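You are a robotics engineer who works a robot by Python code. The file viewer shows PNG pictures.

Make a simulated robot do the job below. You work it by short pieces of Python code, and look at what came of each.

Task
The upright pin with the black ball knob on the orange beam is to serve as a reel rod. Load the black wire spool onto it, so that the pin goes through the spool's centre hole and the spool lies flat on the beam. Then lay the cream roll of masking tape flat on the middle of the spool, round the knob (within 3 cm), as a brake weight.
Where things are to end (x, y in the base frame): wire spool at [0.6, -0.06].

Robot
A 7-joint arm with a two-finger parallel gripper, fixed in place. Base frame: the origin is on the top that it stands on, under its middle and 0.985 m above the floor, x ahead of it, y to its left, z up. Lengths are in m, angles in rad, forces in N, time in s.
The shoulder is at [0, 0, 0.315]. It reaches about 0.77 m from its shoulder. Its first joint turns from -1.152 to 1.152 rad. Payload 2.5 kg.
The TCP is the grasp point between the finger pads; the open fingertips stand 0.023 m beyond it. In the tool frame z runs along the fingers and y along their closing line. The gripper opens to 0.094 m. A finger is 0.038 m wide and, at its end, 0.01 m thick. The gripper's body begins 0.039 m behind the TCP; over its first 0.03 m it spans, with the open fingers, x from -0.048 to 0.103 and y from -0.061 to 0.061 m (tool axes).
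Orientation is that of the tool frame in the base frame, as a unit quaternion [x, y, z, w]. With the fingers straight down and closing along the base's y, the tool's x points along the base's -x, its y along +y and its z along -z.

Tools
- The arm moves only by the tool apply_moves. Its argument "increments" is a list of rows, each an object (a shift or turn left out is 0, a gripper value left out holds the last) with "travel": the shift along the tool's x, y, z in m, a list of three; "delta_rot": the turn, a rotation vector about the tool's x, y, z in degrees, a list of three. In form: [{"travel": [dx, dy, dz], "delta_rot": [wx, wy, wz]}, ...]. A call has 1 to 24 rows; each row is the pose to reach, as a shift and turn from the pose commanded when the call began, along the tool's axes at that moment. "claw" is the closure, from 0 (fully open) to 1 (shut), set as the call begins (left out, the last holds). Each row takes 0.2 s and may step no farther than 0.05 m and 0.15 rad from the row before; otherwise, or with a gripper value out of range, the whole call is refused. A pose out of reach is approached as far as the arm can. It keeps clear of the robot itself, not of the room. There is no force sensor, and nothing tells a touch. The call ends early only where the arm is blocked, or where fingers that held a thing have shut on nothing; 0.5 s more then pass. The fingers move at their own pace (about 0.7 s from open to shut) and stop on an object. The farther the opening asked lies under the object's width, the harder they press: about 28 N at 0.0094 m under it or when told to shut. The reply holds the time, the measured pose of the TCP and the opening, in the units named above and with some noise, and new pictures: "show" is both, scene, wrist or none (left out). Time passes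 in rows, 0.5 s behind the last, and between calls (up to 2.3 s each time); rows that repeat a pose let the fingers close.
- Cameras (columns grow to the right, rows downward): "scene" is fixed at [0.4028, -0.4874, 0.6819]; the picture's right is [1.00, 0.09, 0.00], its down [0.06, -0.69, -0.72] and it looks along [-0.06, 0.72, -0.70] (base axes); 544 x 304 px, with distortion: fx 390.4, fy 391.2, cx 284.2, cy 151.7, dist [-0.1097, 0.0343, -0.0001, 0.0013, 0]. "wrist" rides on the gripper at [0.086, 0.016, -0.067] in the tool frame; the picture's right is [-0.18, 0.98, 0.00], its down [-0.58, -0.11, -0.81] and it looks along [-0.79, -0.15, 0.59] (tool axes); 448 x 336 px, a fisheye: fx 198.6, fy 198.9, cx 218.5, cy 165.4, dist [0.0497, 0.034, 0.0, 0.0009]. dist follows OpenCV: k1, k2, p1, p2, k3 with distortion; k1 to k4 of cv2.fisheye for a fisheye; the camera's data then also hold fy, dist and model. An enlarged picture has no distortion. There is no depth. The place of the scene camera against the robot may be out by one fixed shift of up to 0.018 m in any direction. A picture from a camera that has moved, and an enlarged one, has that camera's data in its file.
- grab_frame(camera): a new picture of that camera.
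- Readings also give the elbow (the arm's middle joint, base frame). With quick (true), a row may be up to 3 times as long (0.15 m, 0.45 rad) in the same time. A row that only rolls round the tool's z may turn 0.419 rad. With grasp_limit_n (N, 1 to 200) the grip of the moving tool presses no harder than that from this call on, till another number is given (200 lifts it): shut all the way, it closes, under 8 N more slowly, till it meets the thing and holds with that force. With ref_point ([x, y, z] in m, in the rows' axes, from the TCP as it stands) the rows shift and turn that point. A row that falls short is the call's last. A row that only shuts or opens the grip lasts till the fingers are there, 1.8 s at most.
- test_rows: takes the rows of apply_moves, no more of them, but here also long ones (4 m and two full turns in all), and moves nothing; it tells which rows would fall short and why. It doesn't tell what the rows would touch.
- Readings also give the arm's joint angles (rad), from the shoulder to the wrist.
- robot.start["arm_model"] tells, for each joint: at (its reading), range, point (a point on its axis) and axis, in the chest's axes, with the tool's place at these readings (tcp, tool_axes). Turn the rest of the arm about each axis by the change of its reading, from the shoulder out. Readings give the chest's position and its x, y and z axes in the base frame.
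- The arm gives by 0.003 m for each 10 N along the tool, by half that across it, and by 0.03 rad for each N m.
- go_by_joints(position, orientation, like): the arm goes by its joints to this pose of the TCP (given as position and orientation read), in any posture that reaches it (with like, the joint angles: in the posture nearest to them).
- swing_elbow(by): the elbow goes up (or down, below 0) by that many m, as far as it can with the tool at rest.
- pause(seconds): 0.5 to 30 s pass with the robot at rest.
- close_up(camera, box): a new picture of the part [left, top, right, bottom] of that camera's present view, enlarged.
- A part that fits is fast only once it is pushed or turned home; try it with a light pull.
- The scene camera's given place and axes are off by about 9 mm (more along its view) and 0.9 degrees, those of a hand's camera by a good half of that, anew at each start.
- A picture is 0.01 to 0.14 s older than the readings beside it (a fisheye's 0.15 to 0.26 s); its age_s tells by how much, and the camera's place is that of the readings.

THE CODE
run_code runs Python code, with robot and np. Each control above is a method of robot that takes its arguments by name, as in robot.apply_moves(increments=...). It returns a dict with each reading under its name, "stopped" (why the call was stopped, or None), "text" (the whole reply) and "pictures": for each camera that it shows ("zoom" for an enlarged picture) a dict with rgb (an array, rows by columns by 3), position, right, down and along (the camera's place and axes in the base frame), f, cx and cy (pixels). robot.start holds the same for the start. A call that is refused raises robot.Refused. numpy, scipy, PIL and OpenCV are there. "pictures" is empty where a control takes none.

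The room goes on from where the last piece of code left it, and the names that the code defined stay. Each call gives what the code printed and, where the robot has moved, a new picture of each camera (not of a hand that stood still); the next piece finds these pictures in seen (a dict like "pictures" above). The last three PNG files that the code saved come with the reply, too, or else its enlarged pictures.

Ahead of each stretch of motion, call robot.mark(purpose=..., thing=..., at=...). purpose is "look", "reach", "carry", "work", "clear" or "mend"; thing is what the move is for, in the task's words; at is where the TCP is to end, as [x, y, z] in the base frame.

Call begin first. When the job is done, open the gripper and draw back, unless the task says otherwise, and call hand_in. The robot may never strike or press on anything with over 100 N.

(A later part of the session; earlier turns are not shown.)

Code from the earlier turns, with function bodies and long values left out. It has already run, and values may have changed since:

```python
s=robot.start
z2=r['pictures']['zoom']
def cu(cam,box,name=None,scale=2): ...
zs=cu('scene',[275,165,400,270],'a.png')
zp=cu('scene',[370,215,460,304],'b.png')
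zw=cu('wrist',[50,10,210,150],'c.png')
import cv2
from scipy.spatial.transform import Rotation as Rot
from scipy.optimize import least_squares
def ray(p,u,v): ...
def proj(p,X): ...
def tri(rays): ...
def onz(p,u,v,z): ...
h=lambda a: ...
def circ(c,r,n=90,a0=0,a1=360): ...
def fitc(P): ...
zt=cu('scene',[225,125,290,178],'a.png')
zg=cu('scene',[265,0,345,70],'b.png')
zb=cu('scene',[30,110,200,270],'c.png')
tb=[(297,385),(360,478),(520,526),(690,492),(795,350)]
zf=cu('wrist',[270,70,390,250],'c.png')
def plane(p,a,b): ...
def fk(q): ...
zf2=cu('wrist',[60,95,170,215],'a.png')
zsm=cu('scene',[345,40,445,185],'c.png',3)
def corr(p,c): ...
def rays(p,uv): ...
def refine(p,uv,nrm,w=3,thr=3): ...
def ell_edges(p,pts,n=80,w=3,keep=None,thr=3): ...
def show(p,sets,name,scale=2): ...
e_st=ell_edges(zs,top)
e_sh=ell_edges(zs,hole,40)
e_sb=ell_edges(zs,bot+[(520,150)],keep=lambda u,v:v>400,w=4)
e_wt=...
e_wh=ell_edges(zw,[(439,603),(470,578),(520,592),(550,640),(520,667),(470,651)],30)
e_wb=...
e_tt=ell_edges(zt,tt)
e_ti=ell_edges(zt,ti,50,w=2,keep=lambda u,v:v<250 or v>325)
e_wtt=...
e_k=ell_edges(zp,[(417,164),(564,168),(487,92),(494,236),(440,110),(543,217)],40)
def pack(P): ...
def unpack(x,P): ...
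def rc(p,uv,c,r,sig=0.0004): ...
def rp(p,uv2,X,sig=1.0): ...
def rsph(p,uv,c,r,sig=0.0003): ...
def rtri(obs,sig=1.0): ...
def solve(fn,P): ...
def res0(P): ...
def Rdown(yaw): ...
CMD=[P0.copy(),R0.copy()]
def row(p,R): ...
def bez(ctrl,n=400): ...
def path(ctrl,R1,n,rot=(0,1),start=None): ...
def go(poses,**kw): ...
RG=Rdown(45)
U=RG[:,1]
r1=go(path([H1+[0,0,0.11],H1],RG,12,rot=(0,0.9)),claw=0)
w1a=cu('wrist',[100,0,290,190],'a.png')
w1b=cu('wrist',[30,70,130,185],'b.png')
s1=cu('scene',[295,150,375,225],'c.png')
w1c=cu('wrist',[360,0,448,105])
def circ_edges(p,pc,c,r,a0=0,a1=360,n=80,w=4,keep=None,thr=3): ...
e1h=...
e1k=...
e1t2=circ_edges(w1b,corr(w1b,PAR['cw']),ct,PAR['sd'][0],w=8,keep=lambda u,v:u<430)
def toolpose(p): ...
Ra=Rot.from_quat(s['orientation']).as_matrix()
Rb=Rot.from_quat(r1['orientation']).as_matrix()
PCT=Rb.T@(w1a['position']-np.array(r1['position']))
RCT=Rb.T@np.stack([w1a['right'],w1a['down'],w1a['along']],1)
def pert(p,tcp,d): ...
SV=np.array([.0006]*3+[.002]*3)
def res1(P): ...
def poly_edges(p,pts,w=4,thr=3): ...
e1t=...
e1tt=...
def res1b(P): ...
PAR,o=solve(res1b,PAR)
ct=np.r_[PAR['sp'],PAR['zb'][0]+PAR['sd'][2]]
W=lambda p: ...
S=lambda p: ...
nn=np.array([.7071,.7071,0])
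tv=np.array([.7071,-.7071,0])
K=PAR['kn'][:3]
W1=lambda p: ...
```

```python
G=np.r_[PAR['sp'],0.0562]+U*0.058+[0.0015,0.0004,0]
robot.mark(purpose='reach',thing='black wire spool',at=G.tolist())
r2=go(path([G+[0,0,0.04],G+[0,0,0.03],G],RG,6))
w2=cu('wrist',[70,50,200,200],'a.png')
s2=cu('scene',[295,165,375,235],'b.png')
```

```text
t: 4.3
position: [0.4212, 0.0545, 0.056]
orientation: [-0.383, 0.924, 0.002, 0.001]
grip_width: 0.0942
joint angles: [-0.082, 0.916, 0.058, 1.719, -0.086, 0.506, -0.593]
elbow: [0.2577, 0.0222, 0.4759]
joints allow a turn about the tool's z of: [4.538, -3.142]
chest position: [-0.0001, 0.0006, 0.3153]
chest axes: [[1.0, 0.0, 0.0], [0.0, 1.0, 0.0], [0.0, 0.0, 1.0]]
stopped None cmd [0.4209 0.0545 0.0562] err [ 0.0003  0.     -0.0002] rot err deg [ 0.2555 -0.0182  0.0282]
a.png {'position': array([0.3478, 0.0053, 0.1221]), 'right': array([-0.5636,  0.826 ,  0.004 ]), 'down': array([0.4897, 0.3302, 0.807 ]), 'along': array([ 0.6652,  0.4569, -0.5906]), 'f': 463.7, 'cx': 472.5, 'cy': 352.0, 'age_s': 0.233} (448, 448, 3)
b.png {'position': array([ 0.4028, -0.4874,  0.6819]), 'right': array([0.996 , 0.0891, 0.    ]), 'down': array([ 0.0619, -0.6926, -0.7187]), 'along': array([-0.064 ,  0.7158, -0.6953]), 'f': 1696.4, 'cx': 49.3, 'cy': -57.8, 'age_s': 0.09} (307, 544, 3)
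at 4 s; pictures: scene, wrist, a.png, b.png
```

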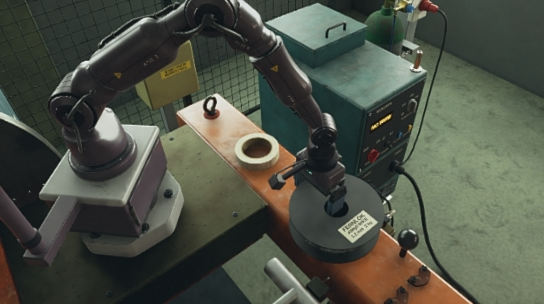

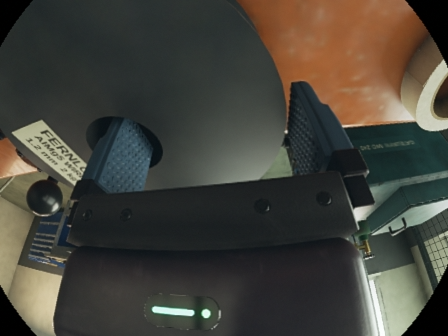

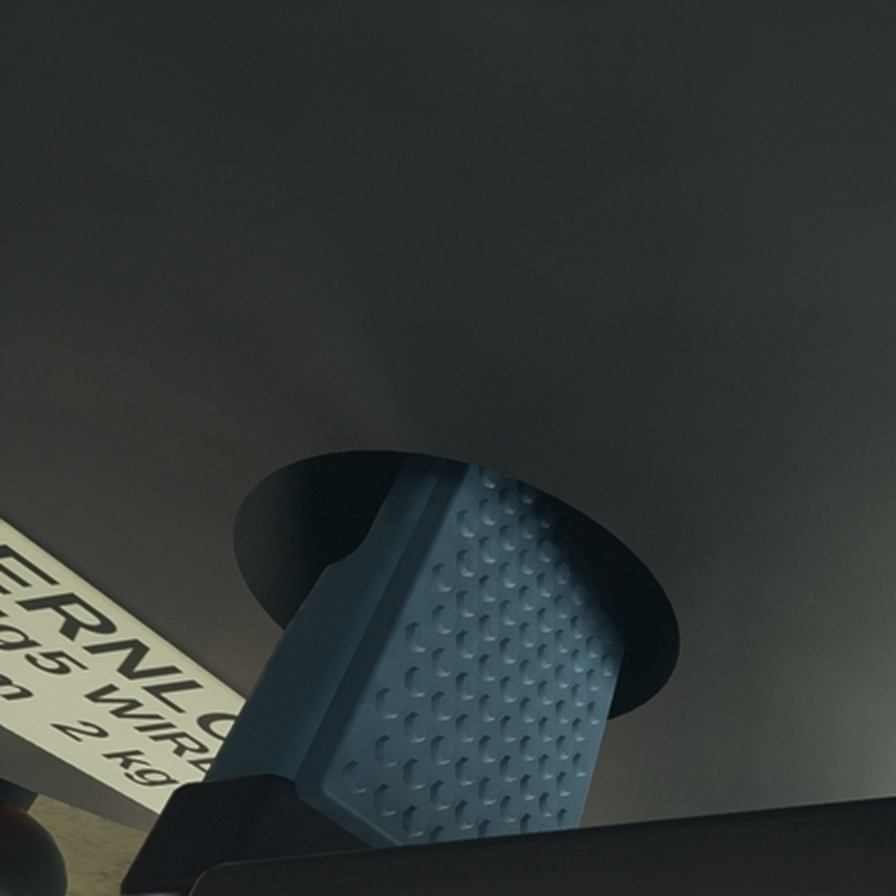

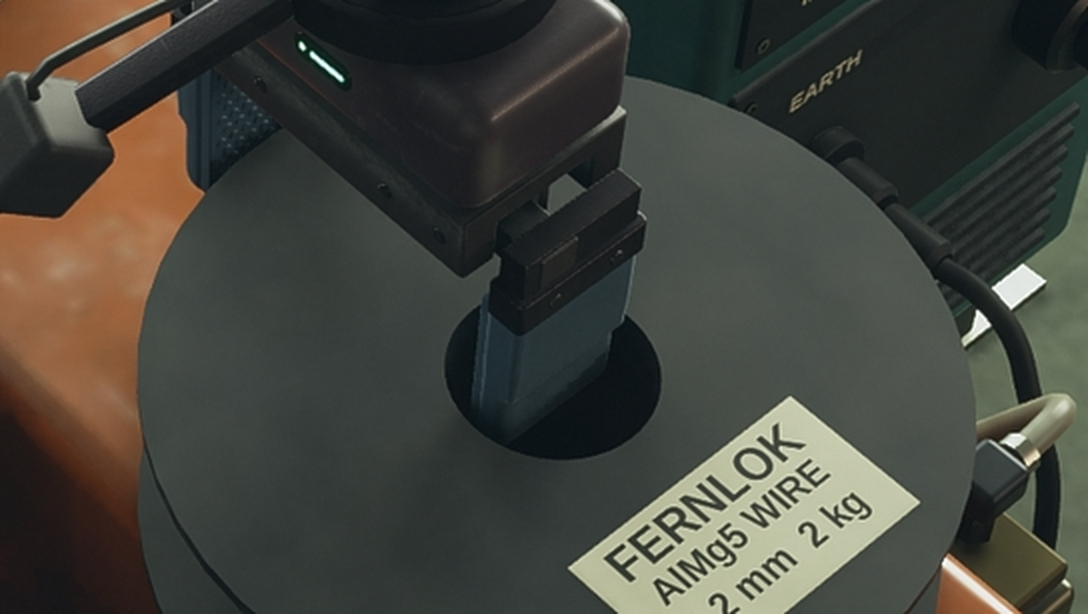

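```python
r3=go([(CMD[0],CMD[1])],claw=1)
robot.mark(purpose='carry',thing='black wire spool',at=(np.r_[K[:2],0.093]+U*0.06).tolist())
r4=go(path([CMD[0]+[0,0,0.025]],RG,5))
w4=cu('wrist',[70,50,200,200],'a.png')
s4=cu('scene',[275,155,400,270],'b.png')
w4b=cu('wrist',[150,0,340,200],'c.png')
```

```text
t: 5.3
position: [0.42, 0.0547, 0.0552]
orientation: [-0.38, 0.925, 0.001, 0.0]
grip_width: 0.0818
joint angles: [-0.087, 0.916, 0.054, 1.721, -0.084, 0.51, -0.586]
elbow: [0.253, 0.025, 0.475]
joints allow a turn about the tool's z of: [4.538, -3.142]
chest position: [-0.0001, 0.0006, 0.3153]
chest axes: [[1.0, 0.0, 0.0], [0.0, 1.0, 0.0], [0.0, 0.0, 1.0]]
stopped None cmd [0.4209 0.0545 0.0562] err [-0.0009  0.0002 -0.001 ] rot err deg [ 0.1059  0.0439 -0.3332]
t: 7.3
position: [0.4213, 0.0535, 0.0805]
orientation: [-0.383, 0.924, 0.002, -0.001]
grip_width: 0.0818
joint angles: [-0.08, 0.85, 0.063, 1.738, -0.084, 0.557, -0.593]
elbow: [0.2469, 0.019, 0.4897]
joints allow a turn about the tool's z of: [4.538, -3.142]
chest position: [-0.0001, 0.0006, 0.3153]
chest axes: [[1.0, 0.0, -0.0001], [0.0, 1.0, 0.0], [0.0001, 0.0, 1.0]]
stopped None cmd [0.4209 0.0545 0.0812] err [ 0.0004 -0.001  -0.0007] rot err deg [0.1678 0.1935 0.0282]
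a.png {'position': array([0.3489, 0.0046, 0.1476]), 'right': array([-0.5653,  0.8249,  0.0012]), 'down': array([0.4881, 0.3332, 0.8066]), 'along': array([ 0.6649,  0.4566, -0.5911]), 'f': 463.7, 'cx': 472.5, 'cy': 352.0, 'age_s': 0.23} (448, 448, 3)
b.png {'position': array([ 0.4028, -0.4874,  0.6819]), 'right': array([0.996 , 0.0891, 0.    ]), 'down': array([ 0.0619, -0.6926, -0.7187]), 'along': array([-0.064 ,  0.7158, -0.6953]), 'f': 1025.0, 'cx': 129.3, 'cy': -8.7, 'age_s': 0.087} (307, 544, 3)
c.png {'position': array([0.3489, 0.0046, 0.1476]), 'right': array([-0.5653,  0.8249,  0.0012]), 'down': array([0.4881, 0.3332, 0.8066]), 'along': array([ 0.6649,  0.4566, -0.5911]), 'f': 332.6, 'cx': 156.2, 'cy': 382.6, 'age_s': 0.23} (448, 448, 3)
at 7 s; pictures: scene, wrist, a.png, b.png, c.png
```

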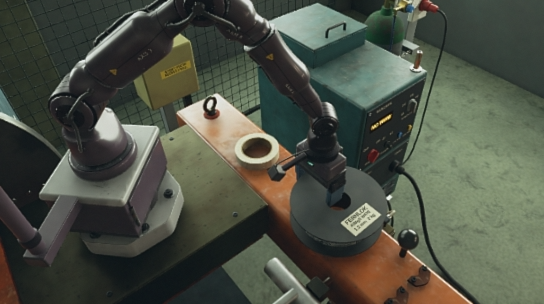

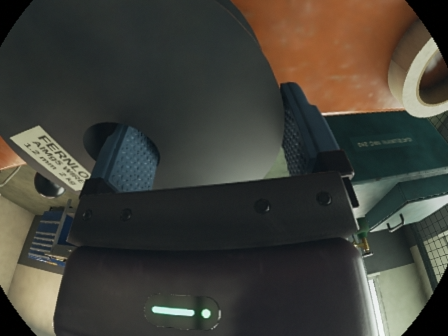

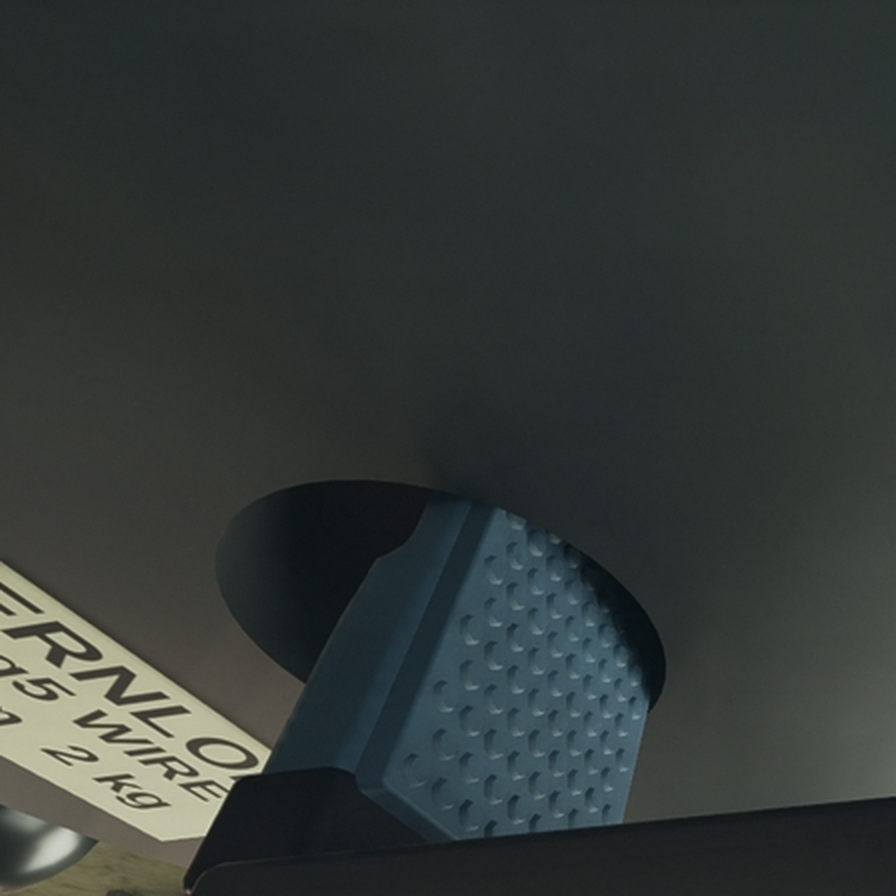

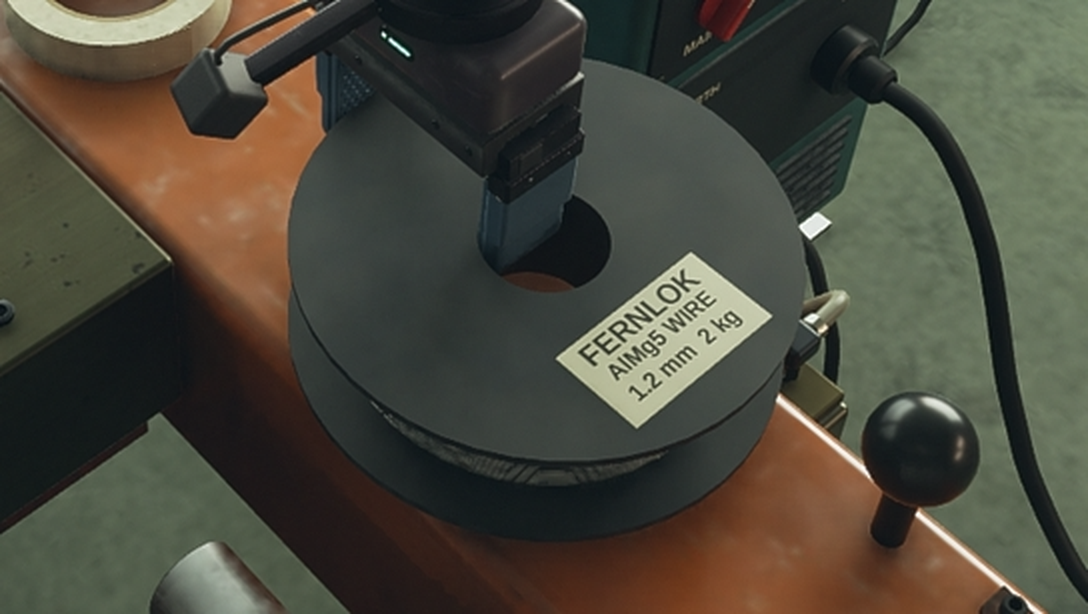

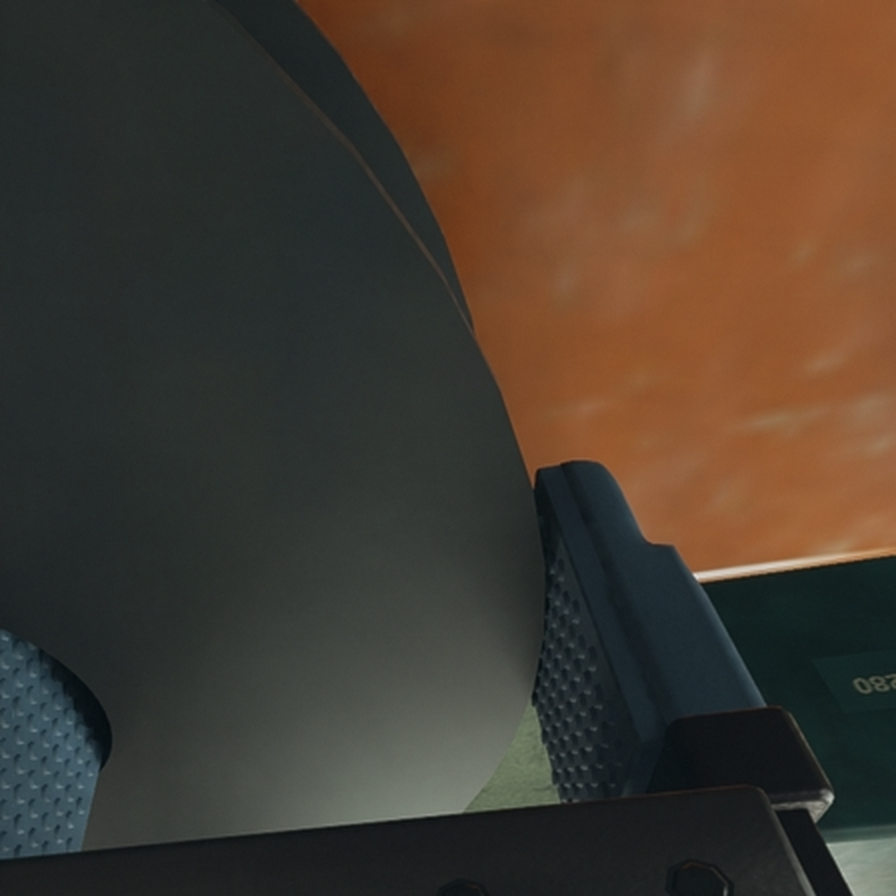

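```python
RS,RH,HS=PAR['sd'];ZB=PAR['zb'][0]
LAB=np.array([onz(S(zs),*h(np.array(uv,float)),ct[2])-ct for uv in [(542,376),(627,451),(775,333),(689,262)]])
def rc3(p,uv,c,n,r,sig=0.0004):
    o,d=rays(p,uv);X=o+d*(((c-o)@n)/(d@n))[:,None]
    return (np.linalg.norm(X-c,axis=1)-r)/sig
def fit_spool(c0,tops=[],holes=[],bots=[],labs=[]):
    def f(x):
        c=x[:3];R=Rot.from_rotvec(x[3:]).as_matrix();n=R[:,2];r=[[x[5]/1.0]]
        for p,e in tops:r.append(rc3(p,e,c,n,RS))
        for p,e in holes:r.append(rc3(p,e,c,n,RH))
        for p,e in bots:r.append(rc3(p,e,c-n*HS,n,RS))
        for p,i,uv in labs:r.append(rp(p,uv,c+R@LAB[i],0.5))
        return np.concatenate(r)
    o=least_squares(f,np.r_[c0,0,0,0],loss='soft_l1',x_scale=0.01)
    n=Rot.from_rotvec(o.x[3:]).as_matrix()[:,2]
    print('top centre',o.x[:3],'normal',n,'tilt t,n deg',np.degrees([n@tv,n@nn]),'yaw',np.degrees(o.x[5]),'rms',np.sqrt(np.mean(o.fun**2)))
    return o.x[:3],n
Wc=lambda p:corr(p,PAR['cw'])
e4t=ell_edges(s4,[(288,240),(305,165),(330,128),(600,62),(700,100),(770,165),(805,265),(780,360),(700,432),(560,461),(420,429),(320,342)],keep=lambda u,v:not(320<u<600 and v<200))
e4b=poly_edges(s4,[(290,345),(308,405),(355,468),(420,514),(490,536),(560,540),(640,528),(710,493),(760,435),(778,392)])
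e4h=ell_edges(w4,[(215,565),(250,503),(345,479),(425,489),(560,540),(640,605),(666,665),(655,703),(300,680),(245,630)],50,keep=lambda u,v:u<410 and v<670 or (u>590 and v<700),thr=1.5)
e4w=poly_edges(w4b,[(480,350),(500,393),(520,447),(532,485),(528,705),(505,755),(475,797)])
c4s,n4s=fit_spool(ct+[0,0,0.024],tops=[(S(s4),e4t)],bots=[(S(s4),e4b)],labs=[(S(s4),0,(556,357)),(S(s4),1,(637,428)),(S(s4),2,(771,317)),(S(s4),3,(691,252))])
c4w,n4w=fit_spool(ct+[0,0,0.024],tops=[(Wc(w4b),e4w)],holes=[(Wc(w4),e4h)],labs=[(Wc(w4),2,(163,840))])
R4=Rot.from_quat(r4['orientation']).as_matrix()
print(R4.T@(c4s-r4['position']),R4.T@(c4w-r4['position']))
e2h=ell_edges(w2,[(233,533),(270,473),(365,449),(450,458),(580,515),(655,580),(680,640),(660,695),(615,718),(280,627)],50,keep=lambda u,v:u<400 and v<620 or (u>610 and v<720),thr=1.5)
c2w,n2w=fit_spool(ct,holes=[(Wc(w2),e2h)])
print(fitc(np.array([onz(Wc(w2),u,v,ct[2]) for u,v in e2h])))
```

```text
top centre [0.4627 0.0128 0.0732] normal [-0.0011  0.0004  1.    ] tilt t,n deg [-0.0629 -0.0287] yaw 0.7170768369261741 rms 1.0042679045609963
top centre [0.4639 0.0114 0.0765] normal [0.0004 0.0024 1.    ] tilt t,n deg [-0.08    0.1151] yaw 1.005078187892871 rms 0.3463813216976531
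[-0.0005 -0.0581  0.0071] [-0.0003 -0.0599  0.0037]
top centre [0.4604 0.0126 0.0479] normal [0.0016 0.0009 1.    ] tilt t,n deg [0.0317 0.1014] yaw -8.777617750175867e-06 rms 0.04760218617236499
(array([0.4602, 0.0126]), np.float64(0.02600872544072755), np.float64(2.3296286742224706e-05))
at 7 s; pictures: none, as the robot has not moved
```

```python
s4z=cu('scene',[295,155,375,225],'a.png')
R2=Rot.from_quat(r2['orientation']).as_matrix()
def toolray(p,uv,pos,R):
    o_,d_=ray(p,*h(np.array(uv,float)));return R.T@(o_-np.array(pos)),R.T@d_
B1,e=tri([toolray(S(s2),(438,236),r2['position'],R2),toolray(S(s1),(442,180),r1['position'],Rb),toolray(Wc(zf2),(285,872),s['position'],Ra)]);print(B1,e)
B2,e=tri([toolray(S(s2),(383,190),r2['position'],R2),toolray(S(s1),(391,137),r1['position'],Rb),toolray(Wc(zf2),(590,848),s['position'],Ra)]);print(B2,e)
print('predicted bolts',proj(S(s4z),np.array([r4['position']+R4@B1,r4['position']+R4@B2]))*2+0.5)
print('predicted in s2',proj(S(s2),np.array([r2['position']+R2@B1,r2['position']+R2@B2]))*2+0.5)
w5=cu('wrist',[70,50,200,200],'b.png')
print(np.abs(w5['rgb'].astype(float)-w4['rgb']).max())
```

```text
a.png {'position': array([ 0.4028, -0.4874,  0.6819]), 'right': array([0.996 , 0.0891, 0.    ]), 'down': array([ 0.0619, -0.6926, -0.7187]), 'along': array([-0.064 ,  0.7158, -0.6953]), 'f': 1698.6, 'cx': 49.2, 'cy': -14.3, 'age_s': 0.087} (307, 544, 3)
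[ 0.0277 -0.0403 -0.0494] [np.float64(0.0006282328534408206), np.float64(0.00023558826284416119), np.float64(0.0007225345200198318)]
[ 0.0277 -0.0223 -0.0496] [np.float64(0.0008097289849020317), np.float64(0.0005411224955840866), np.float64(0.0006234579772180336)]
predicted bolts [[447.0658 254.2848]
 [391.8841 208.0852]]
predicted in s2 [[439.5602 233.7589]
 [385.7758 187.9097]]
b.png {'position': array([0.3489, 0.0046, 0.1476]), 'right': array([-0.5653,  0.8249,  0.0012]), 'down': array([0.4881, 0.3332, 0.8066]), 'along': array([ 0.6649,  0.4566, -0.5911]), 'f': 463.7, 'cx': 472.5, 'cy': 352.0, 'age_s': 0.23} (448, 448, 3)
6.0
at 7 s; pictures: a.png, b.png
```

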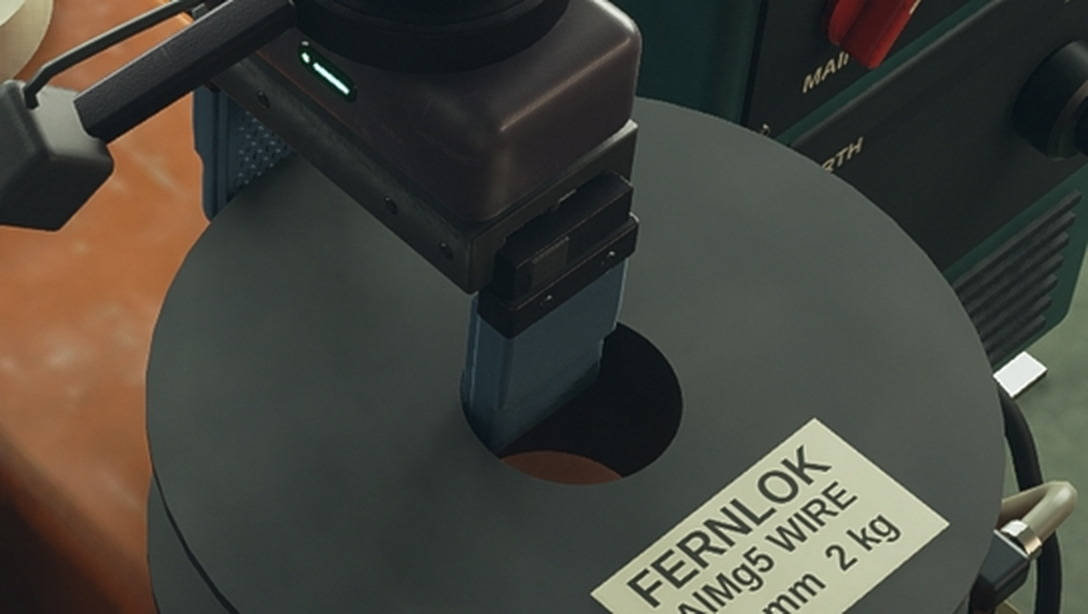

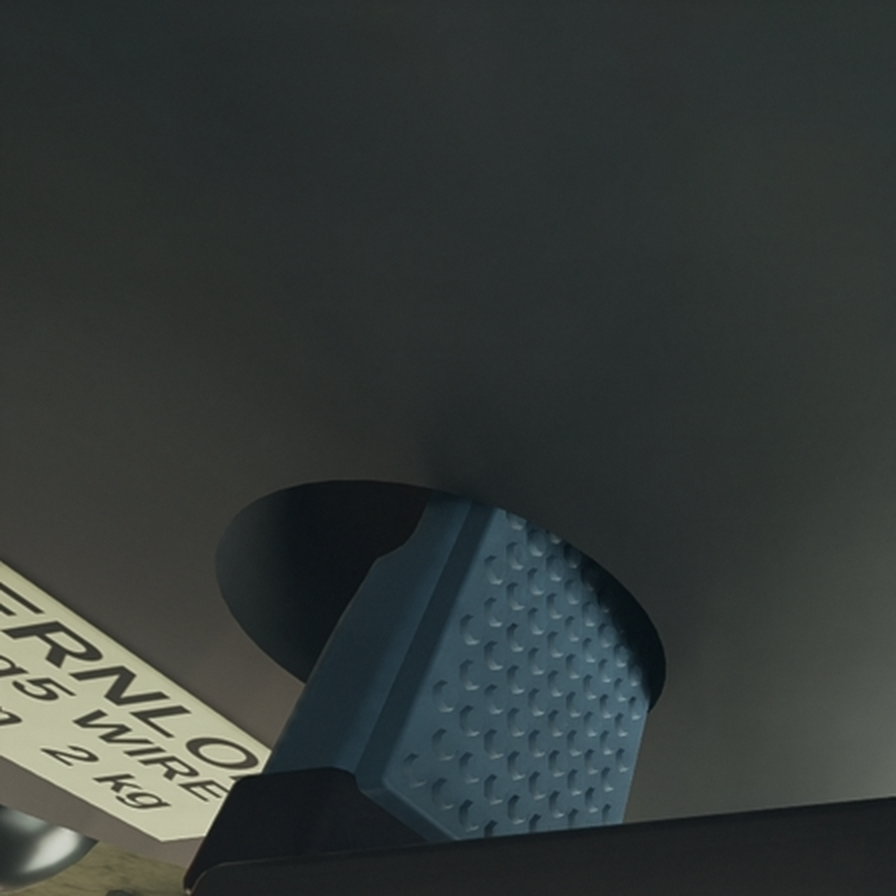

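```python
OFF=np.array([-0.0003,-0.0597,0.004])
T=np.r_[K[:2],0.143]-RG@OFF
p0=CMD[0].copy()
ps=path([p0+[0,0,0.07],p0+[0,0,0.09],(p0+T)/2*[1,1,0]+[0,0,0.165],T+[0,0,0.012],T],RG,16)
cl=[]
for p,R in ps:
    c=p+R@OFF;dr=max(np.hypot(*(c-K)[:2])-RS,0);dz=max(c[2]-HS-K[2],0);cl.append(np.hypot(dr,dz)-0.021)
print(np.array(cl))
assert min(cl)>0.012
r5=go(ps)
w5=cu('wrist',[70,50,200,200],'a.png')
s5=cu('scene',[345,165,480,285],'b.png')
w5b=cu('wrist',[150,0,340,200],'c.png')
```

```text
[0.034  0.034  0.0338 0.0332 0.034  0.0342 0.0314 0.0298 0.0308 0.0305 0.0291 0.0271 0.0246 0.0217 0.0184 0.0163]
t: 11.0
position: [0.5587, -0.0159, 0.1474]
orientation: [-0.383, 0.924, 0.002, -0.001]
grip_width: 0.0818
joint angles: [0.063, 1.098, 0.077, 0.935, -0.073, 1.112, -0.782]
elbow: [0.2782, -0.0154, 0.4261]
joints allow a turn about the tool's z of: [4.189, -2.443]
chest position: [-0.0001, 0.0006, 0.3153]
chest axes: [[1.0, 0.0, -0.0002], [0.0, 1.0, 0.0], [0.0002, 0.0, 1.0]]
stopped None cmd [ 0.5601 -0.0158  0.147 ] err [-0.0014 -0.0001  0.0004] rot err deg [0.1678 0.1935 0.0282]
a.png {'position': array([ 0.4877, -0.0648,  0.2142]), 'right': array([-0.565 ,  0.8251,  0.0036]), 'down': array([0.49  , 0.332 , 0.8061]), 'along': array([ 0.6639,  0.4572, -0.5919]), 'f': 463.7, 'cx': 472.5, 'cy': 352.0, 'age_s': 0.23} (448, 448, 3)
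b.png {'position': array([ 0.4028, -0.4874,  0.6819]), 'right': array([0.996 , 0.0891, 0.    ]), 'down': array([ 0.0619, -0.6926, -0.7187]), 'along': array([-0.064 ,  0.7158, -0.6953]), 'f': 960.5, 'cx': -52.8, 'cy': -32.7, 'age_s': 0.087} (307, 544, 3)
c.png {'position': array([ 0.4877, -0.0648,  0.2142]), 'right': array([-0.565 ,  0.8251,  0.0036]), 'down': array([0.49  , 0.332 , 0.8061]), 'along': array([ 0.6639,  0.4572, -0.5919]), 'f': 332.6, 'cx': 156.2, 'cy': 382.6, 'age_s': 0.23} (448, 448, 3)
at 11 s; pictures: scene, wrist, a.png, b.png, c.png
```

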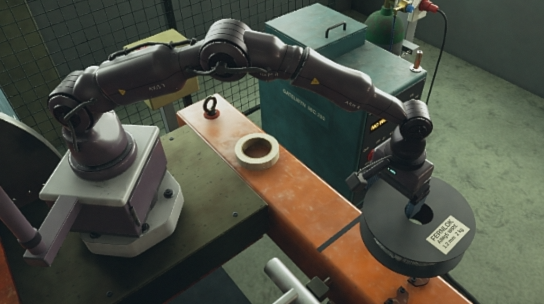

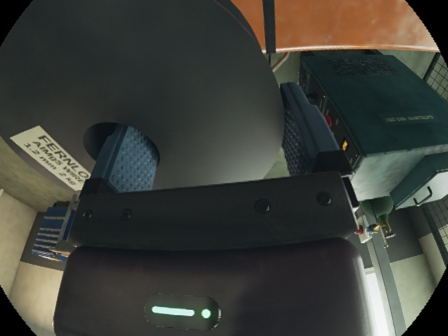

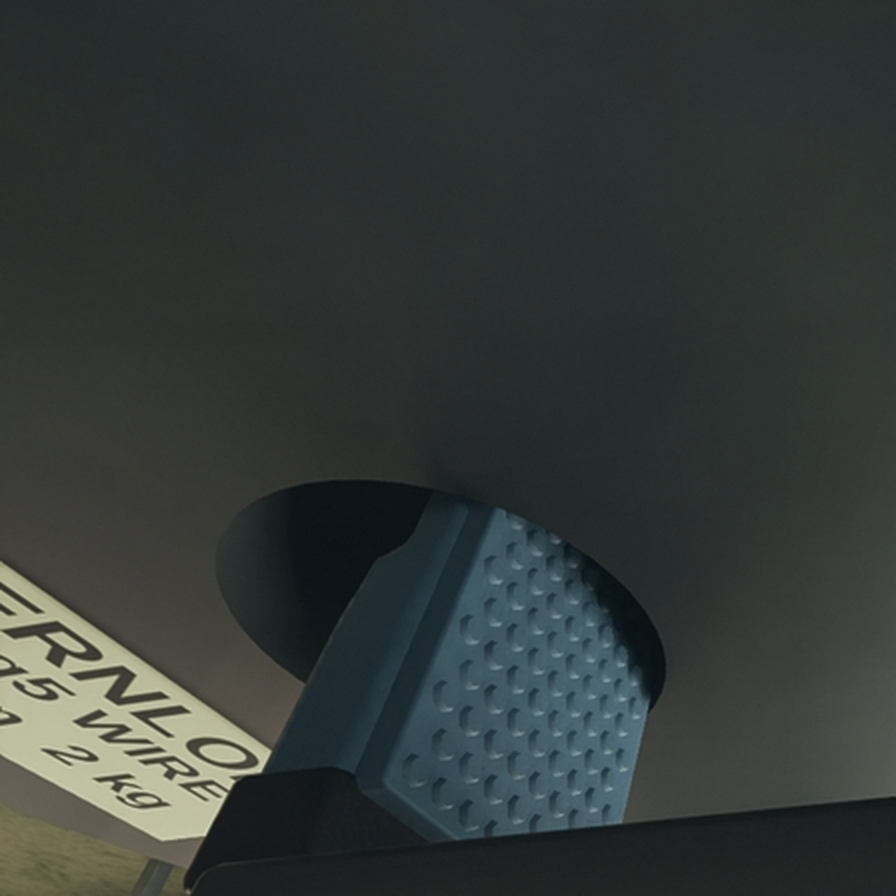

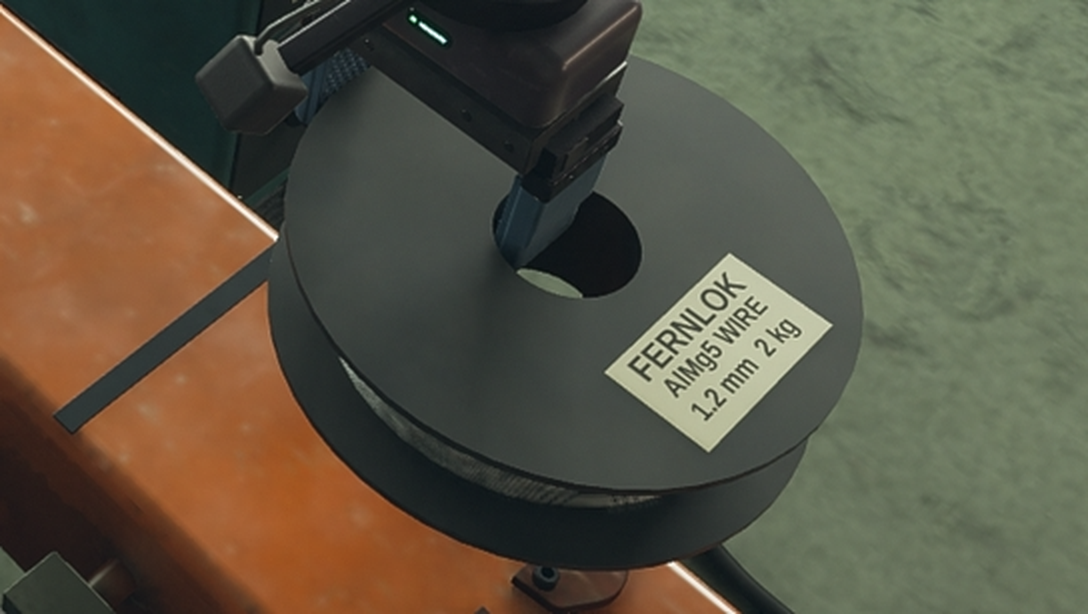

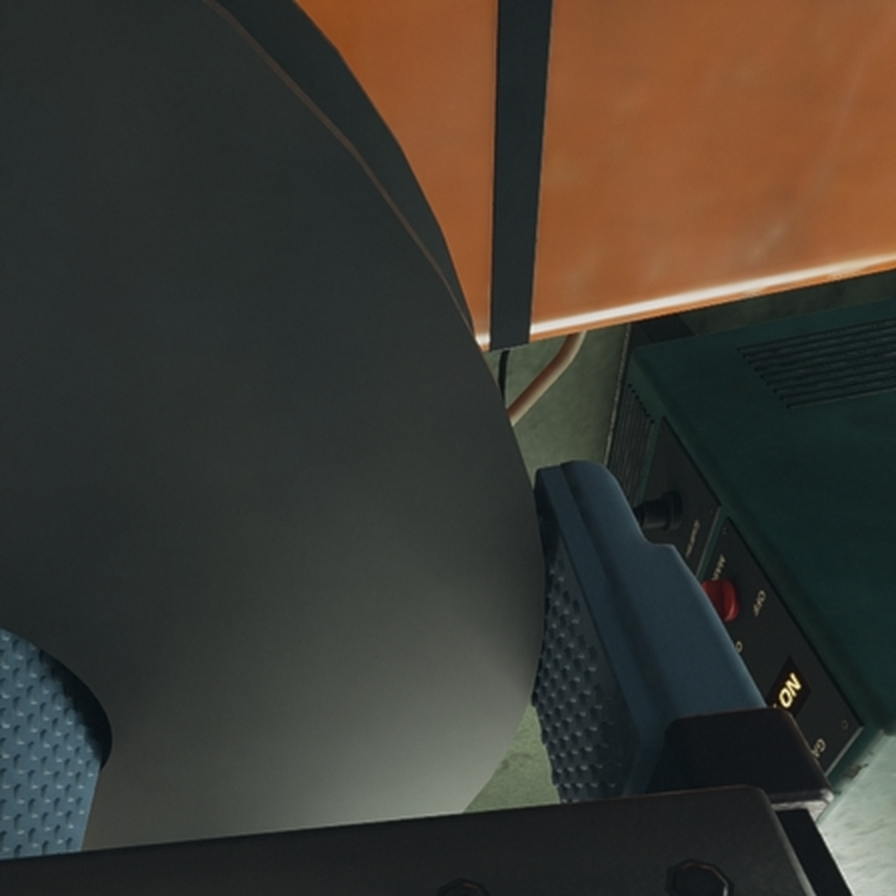

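```python
R5=Rot.from_quat(r5['orientation']).as_matrix();c5=np.array(r5['position'])+R5@OFF;print('by hand',c5,'knob',K)
e5t=ell_edges(s5,[(285,210),(297,145),(640,58),(730,98),(810,175),(862,315),(830,415),(750,474),(640,490),(500,462),(380,385),(305,290)],keep=lambda u,v:not(295<u<640 and v<200))
e5b=poly_edges(s5,[(268,300),(278,360),(310,428),(370,490),(450,540),(530,563),(610,570),(690,556),(760,515),(800,460)])
c5s,n5s=fit_spool(c5,tops=[(S(s5),e5t)],bots=[(S(s5),e5b)],labs=[(S(s5),0,(604,372)),(S(s5),1,(708,452)),(S(s5),2,(832,325)),(S(s5),3,(730,253))])
o_=S(s5)['position'];print('scene ray at hand height',o_+(c5s-o_)*(c5[2]-o_[2])/(c5s[2]-o_[2]))
c4=np.array(r4['position'])+R4@OFF;print('before',c4,o_+(c4s-o_)*(c4[2]-o_[2])/(c4s[2]-o_[2]))
```

```text
by hand [ 0.6011 -0.0579  0.1431] knob [ 0.6025 -0.0578  0.0509]
top centre [ 0.6024 -0.059   0.1405] normal [0.0021 0.0004 1.    ] tilt t,n deg [0.0706 0.1021] yaw 0.7869879568032385 rms 0.9002954788625165
scene ray at hand height [ 0.6015 -0.0611  0.1431]
before [0.4637 0.0115 0.0762] [0.4625 0.0103 0.0762]
at 11 s; pictures: none, as the robot has not moved
```

```python
T2=np.r_[CMD[0][:2]+[-0.0003,0.0022],0.0945]
robot.mark(purpose='carry',thing='black wire spool',at=T2.tolist())
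r6=go(path([T2+[0,0,0.045],T2+[0,0,0.03],T2],RG,10))
w6=cu('wrist',[70,50,200,200],'a.png')
s6=cu('scene',[345,185,480,304],'b.png')
s6z=cu('scene',[390,205,435,250],'c.png')
```

```text
t: 13.2
position: [0.559, -0.0126, 0.0953]
orientation: [-0.383, 0.924, 0.002, -0.001]
grip_width: 0.0818
joint angles: [0.056, 1.199, 0.075, 0.922, -0.079, 1.025, -0.775]
elbow: [0.2882, -0.0139, 0.4018]
joints allow a turn about the tool's z of: [4.189, -2.443]
chest position: [-0.0001, 0.0006, 0.3153]
chest axes: [[1.0, 0.0, -0.0002], [0.0, 1.0, 0.0], [0.0002, 0.0, 1.0]]
stopped None cmd [ 0.5598 -0.0136  0.0945] err [-0.0008  0.001   0.0008] rot err deg [0.1678 0.1935 0.0282]
a.png {'position': array([ 0.4868, -0.0619,  0.1621]), 'right': array([-0.5666,  0.8241,  0.001 ]), 'down': array([0.4887, 0.335 , 0.8056]), 'along': array([ 0.6635,  0.4569, -0.5925]), 'f': 463.7, 'cx': 472.5, 'cy': 352.0, 'age_s': 0.24} (448, 448, 3)
b.png {'position': array([ 0.4028, -0.4874,  0.6819]), 'right': array([0.996 , 0.0891, 0.    ]), 'down': array([ 0.0619, -0.6926, -0.7187]), 'along': array([-0.064 ,  0.7158, -0.6953]), 'f': 959.0, 'cx': -53.3, 'cy': -81.9, 'age_s': 0.097} (307, 544, 3)
c.png {'position': array([ 0.4028, -0.4874,  0.6819]), 'right': array([0.996 , 0.0891, 0.    ]), 'down': array([ 0.0619, -0.6926, -0.7187]), 'along': array([-0.064 ,  0.7158, -0.6953]), 'f': 2574.2, 'cx': -587.8, 'cy': -354.3, 'age_s': 0.097} (307, 544, 3)
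at 13 s; pictures: scene, wrist, a.png, b.png, c.png
```

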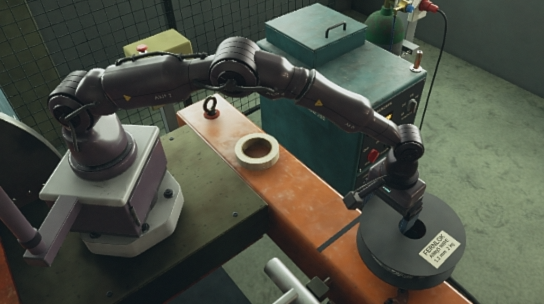

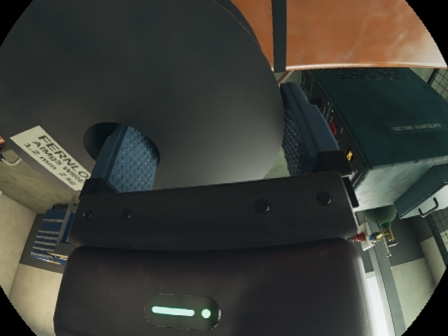

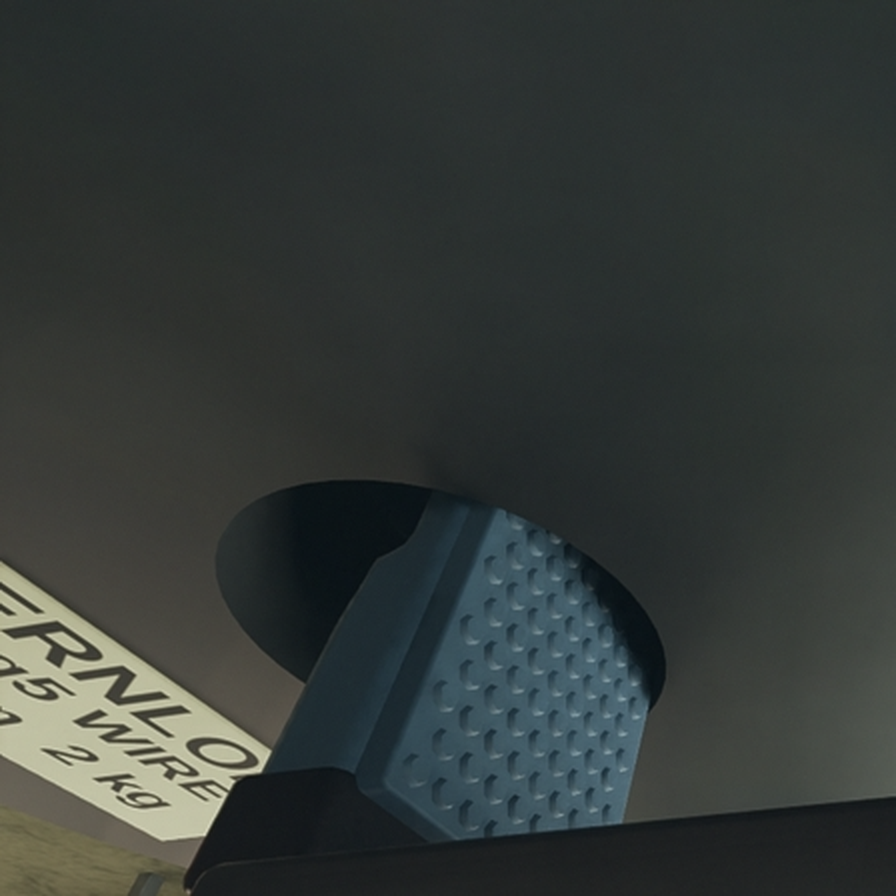

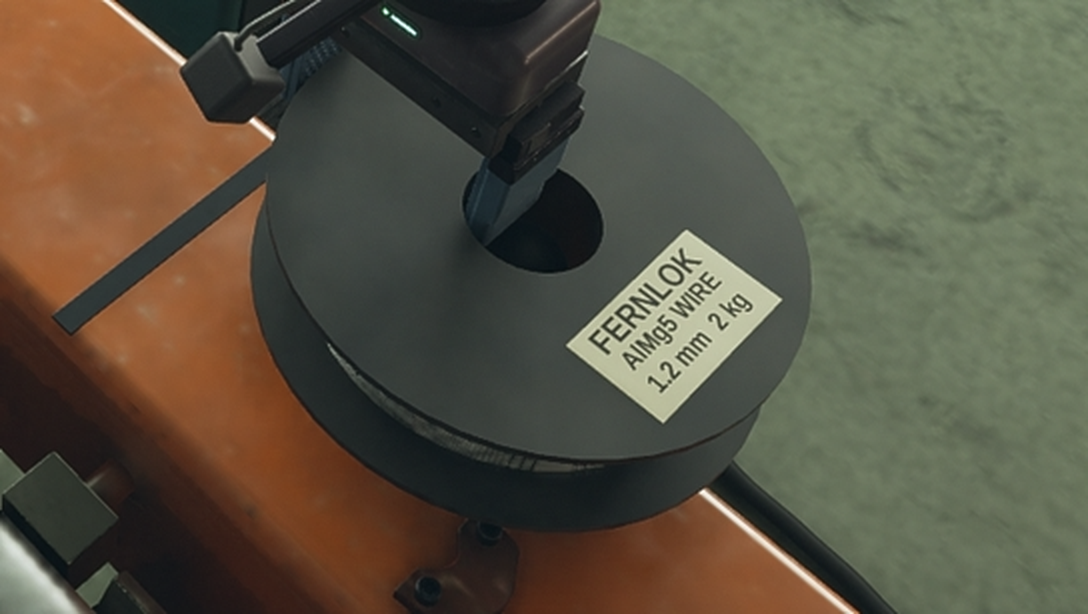

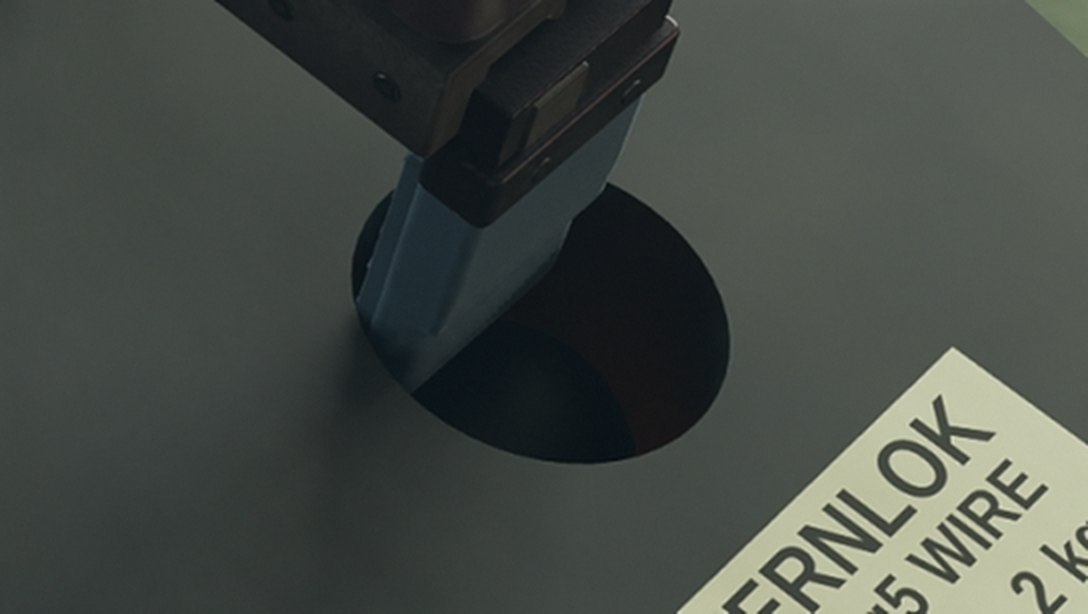

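```python
def labc(p):
    im=p['rgb'][100:200,0:110].astype(float);m=(im.min(2)>120)&(im[...,1]>150)
    n,l,st,ce=cv2.connectedComponentsWithStats(cv2.morphologyEx(m.astype(np.uint8),cv2.MORPH_CLOSE,np.ones((5,5),np.uint8)))
    i=1+st[1:,4].argmax();return ce[i]
l0=labc(seen['wrist']);print(l0)
robot.mark(purpose='carry',thing='black wire spool',at=T2.tolist())
for F in [18,12.5,9,6,4,2.5,1.5]:
    r=robot.apply_moves(increments=[dict(travel=[0,0,0])],claw=0.235,grasp_limit_n=F,show='wrist')
    l=labc(r['pictures']['wrist']);print(F,r['t'],r['grip_width'],r['position'],l-l0,r['stopped'])
    if np.linalg.norm(l-l0)>4 or r['grip_width']<0.079 or r['stopped']: break
s7=cu('scene',[345,185,480,304],'b.png')
w7=cu('wrist',[70,50,200,200],'a.png')
```

```text
[51.7853 56.4641]
18 14.0 0.0818 [0.5588, -0.0129, 0.0952] [-0.2388 -0.0716] None
12.5 14.5 0.0823 [0.5611, -0.0136, 0.0944] [ 0.0074 -0.0203] None
9 14.9 0.0826 [0.5612, -0.0133, 0.0948] [ 1.3964 -2.113 ] None
6 16.3 0.0726 [0.5616, -0.0141, 0.0942] [ 20.5287 -29.5975] stopped in row 1: the held thing left the tool; the commanded pose is now the measured one
b.png {'position': array([ 0.4028, -0.4874,  0.6819]), 'right': array([0.996 , 0.0891, 0.    ]), 'down': array([ 0.0619, -0.6926, -0.7187]), 'along': array([-0.064 ,  0.7158, -0.6953]), 'f': 959.0, 'cx': -53.3, 'cy': -81.9, 'age_s': 0.088} (307, 544, 3)
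a.png {'position': array([ 0.4876, -0.0615,  0.1608]), 'right': array([-0.5622,  0.827 ,  0.0008]), 'down': array([0.4899, 0.3322, 0.806 ]), 'along': array([ 0.6664,  0.4535, -0.5919]), 'f': 463.7, 'cx': 472.5, 'cy': 352.0, 'age_s': 0.231} (448, 448, 3)
at 16 s; pictures: scene, wrist, b.png, a.png
```

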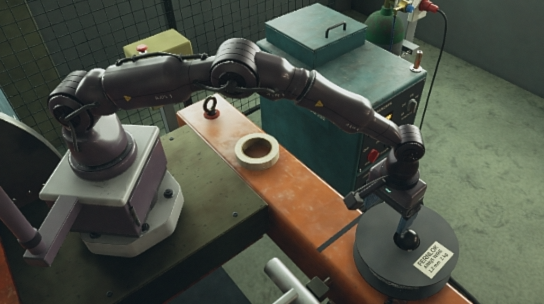

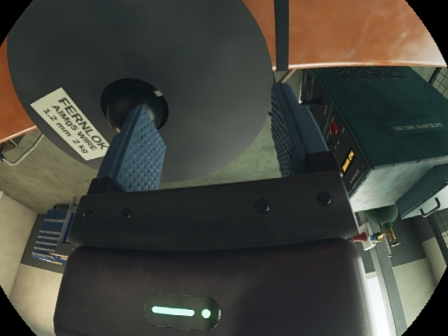

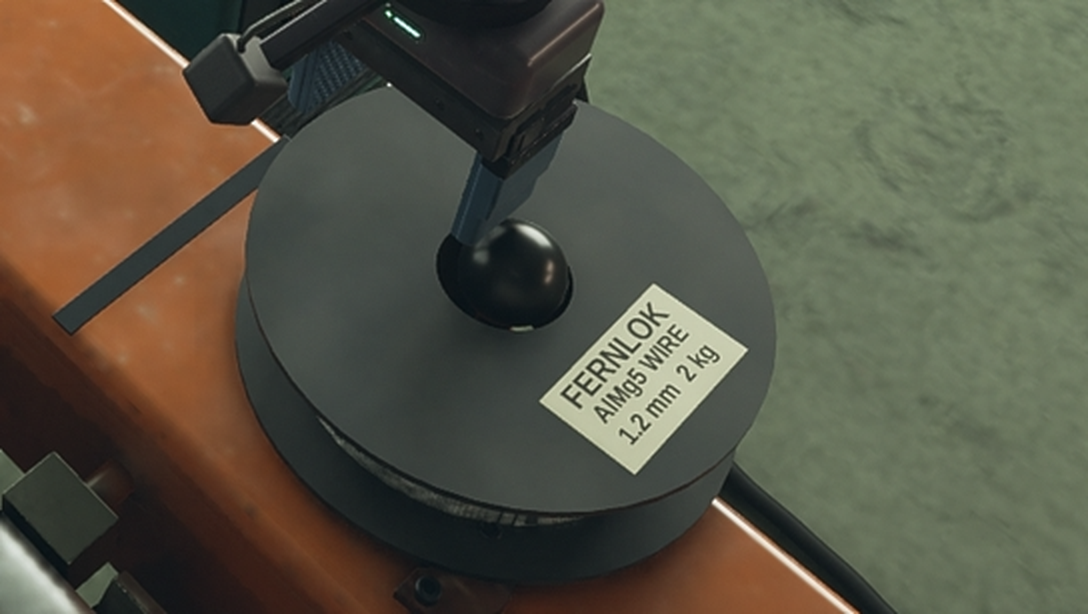

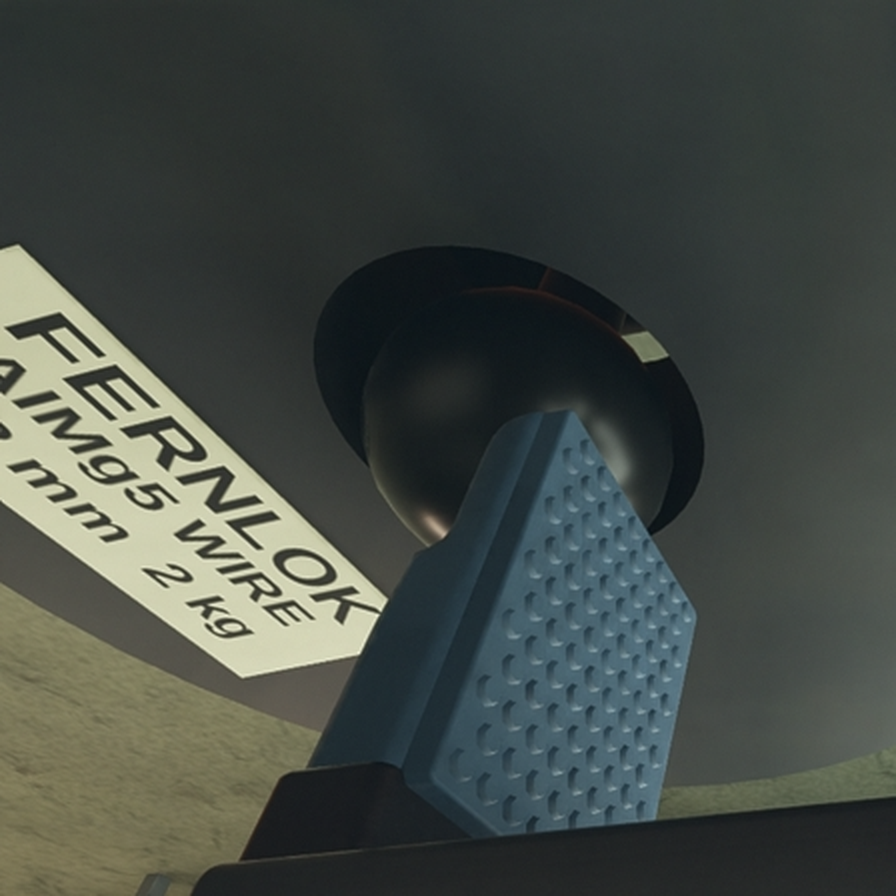

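```python
r7=r;print(r7['text'])
CMD[0]=np.array(r7['position']);CMD[1]=Rot.from_quat(r7['orientation']).as_matrix()
e7t=ell_edges(s7,[(245,250),(265,175),(320,115),(600,106),(690,170),(750,245),(776,340),(745,435),(670,495),(560,513),(440,488),(330,418),(265,330)],keep=lambda u,v:not(280<u<600 and v<200))
e7b=poly_edges(s7,[(236,330),(248,390),(280,452),(340,515),(400,553),(530,584),(600,577),(670,547),(712,505)])
c7s,n7s=fit_spool(np.r_[K[:2],0.05],tops=[(S(s7),e7t)],bots=[(S(s7),e7b)],labs=[(S(s7),0,(540,401)),(S(s7),1,(635,474)),(S(s7),2,(748,351)),(S(s7),3,(654,283))])
e7h=ell_edges(w7,[(313,350),(345,280),(440,245),(550,268),(640,322),(690,390),(704,450),(685,505),(655,530),(360,455),(328,405)],50,keep=lambda u,v:v<440 and not(530<u<690) or (u>665 and v>390),thr=1.5)
c7w,n7w=fit_spool(np.r_[K[:2],0.05],holes=[(Wc(w7),e7h)],labs=[(Wc(w7),2,(243,678)),(Wc(w7),0,(18,244))])
e7k=ell_edges(w7,[(364,420),(385,345),(440,300),(510,287),(600,318),(660,385),(675,455),(660,515),(420,540),(380,490)],40,keep=lambda u,v:v<520,thr=1.5)
ok=least_squares(lambda x:rsph(Wc(w7),e7k,x,PAR['kn'][3]),K,loss='soft_l1',x_scale=0.01);print('knob',ok.x,len(e7k),np.std(ok.fun))
```

```text
t: 16.3
position: [0.5616, -0.0141, 0.0942]
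orientation: [-0.38, 0.925, -0.001, 0.0]
grip_width: 0.0726
joint angles: [0.056, 1.206, 0.073, 0.908, -0.08, 1.031, -0.771]
elbow: [0.291, -0.0173, 0.3962]
joints allow a turn about the tool's z of: [4.189, -2.443]
chest position: [-0.0001, 0.0006, 0.3153]
chest axes: [[1.0, 0.0, 0.0], [0.0, 1.0, 0.0], [0.0, 0.0, 1.0]]
stopped in row 1: the held thing left the tool; the commanded pose is now the measured one
top centre [ 0.5988 -0.0593  0.0525] normal [-0.0278  0.0298  0.9992] tilt t,n deg [-2.3339  0.0811] yaw 1.985344405599159 rms 0.9659553528360421
top centre [ 0.5967 -0.0579  0.0539] normal [-0.0304  0.0259  0.9992] tilt t,n deg [-2.2837 -0.1834] yaw 2.19500836220237 rms 0.07809522689382604
knob [ 0.5996 -0.0563  0.0534] 24 0.5680144418268677
at 16 s; pictures: none, as the robot has not moved
```

```python
print('base box corners',[onz(S(zb),*h(np.array(uv,float)),0.16) for uv in [(655,68),(520,350)]],'eyebolt',onz(S(z2),181,97,ZB))
TPc=np.r_[PAR['tp'],ZB+PAR['td'][2]]
GT=TPc+U*0.0448+[0,0,0.023-0.015]
p0=CMD[0].copy()
ps=path([p0+[0,0,0.07],(p0+GT)/2*[1,1,0]+[0,0,0.14],GT+[0,0,0.11],GT+[0,0,0.07],GT],RG,17)
for p,R in ps: print(p)
print(robot.test_rows(increments=[row(p,R) for p,R in ps])['text'])
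```

```text
base box corners [array([0.0644, 0.1156, 0.16  ]), array([ 0.0664, -0.0958,  0.16  ])] eyebolt [ 0.1037  0.3676 -0.0066]
[ 0.5612 -0.0138  0.0991]
[ 0.5563 -0.01    0.1115]
[0.5421 0.0011 0.1237]
[0.5204 0.0178 0.1318]
[0.4938 0.0385 0.1366]
[0.4636 0.0619 0.1389]
[0.4309 0.0872 0.1391]
[0.3968 0.1136 0.1375]
[0.3623 0.1404 0.134 ]
[0.3285 0.1666 0.1285]
[0.2965 0.1914 0.1205]
[0.2677 0.2138 0.1088]
[0.2447 0.2315 0.0913]
[0.2325 0.241  0.0677]
[0.2295 0.2433 0.0461]
[0.2292 0.2436 0.0321]
[0.2292 0.2436 0.0271]
every row is in reach
at 16 s; pictures: scene, wrist
```

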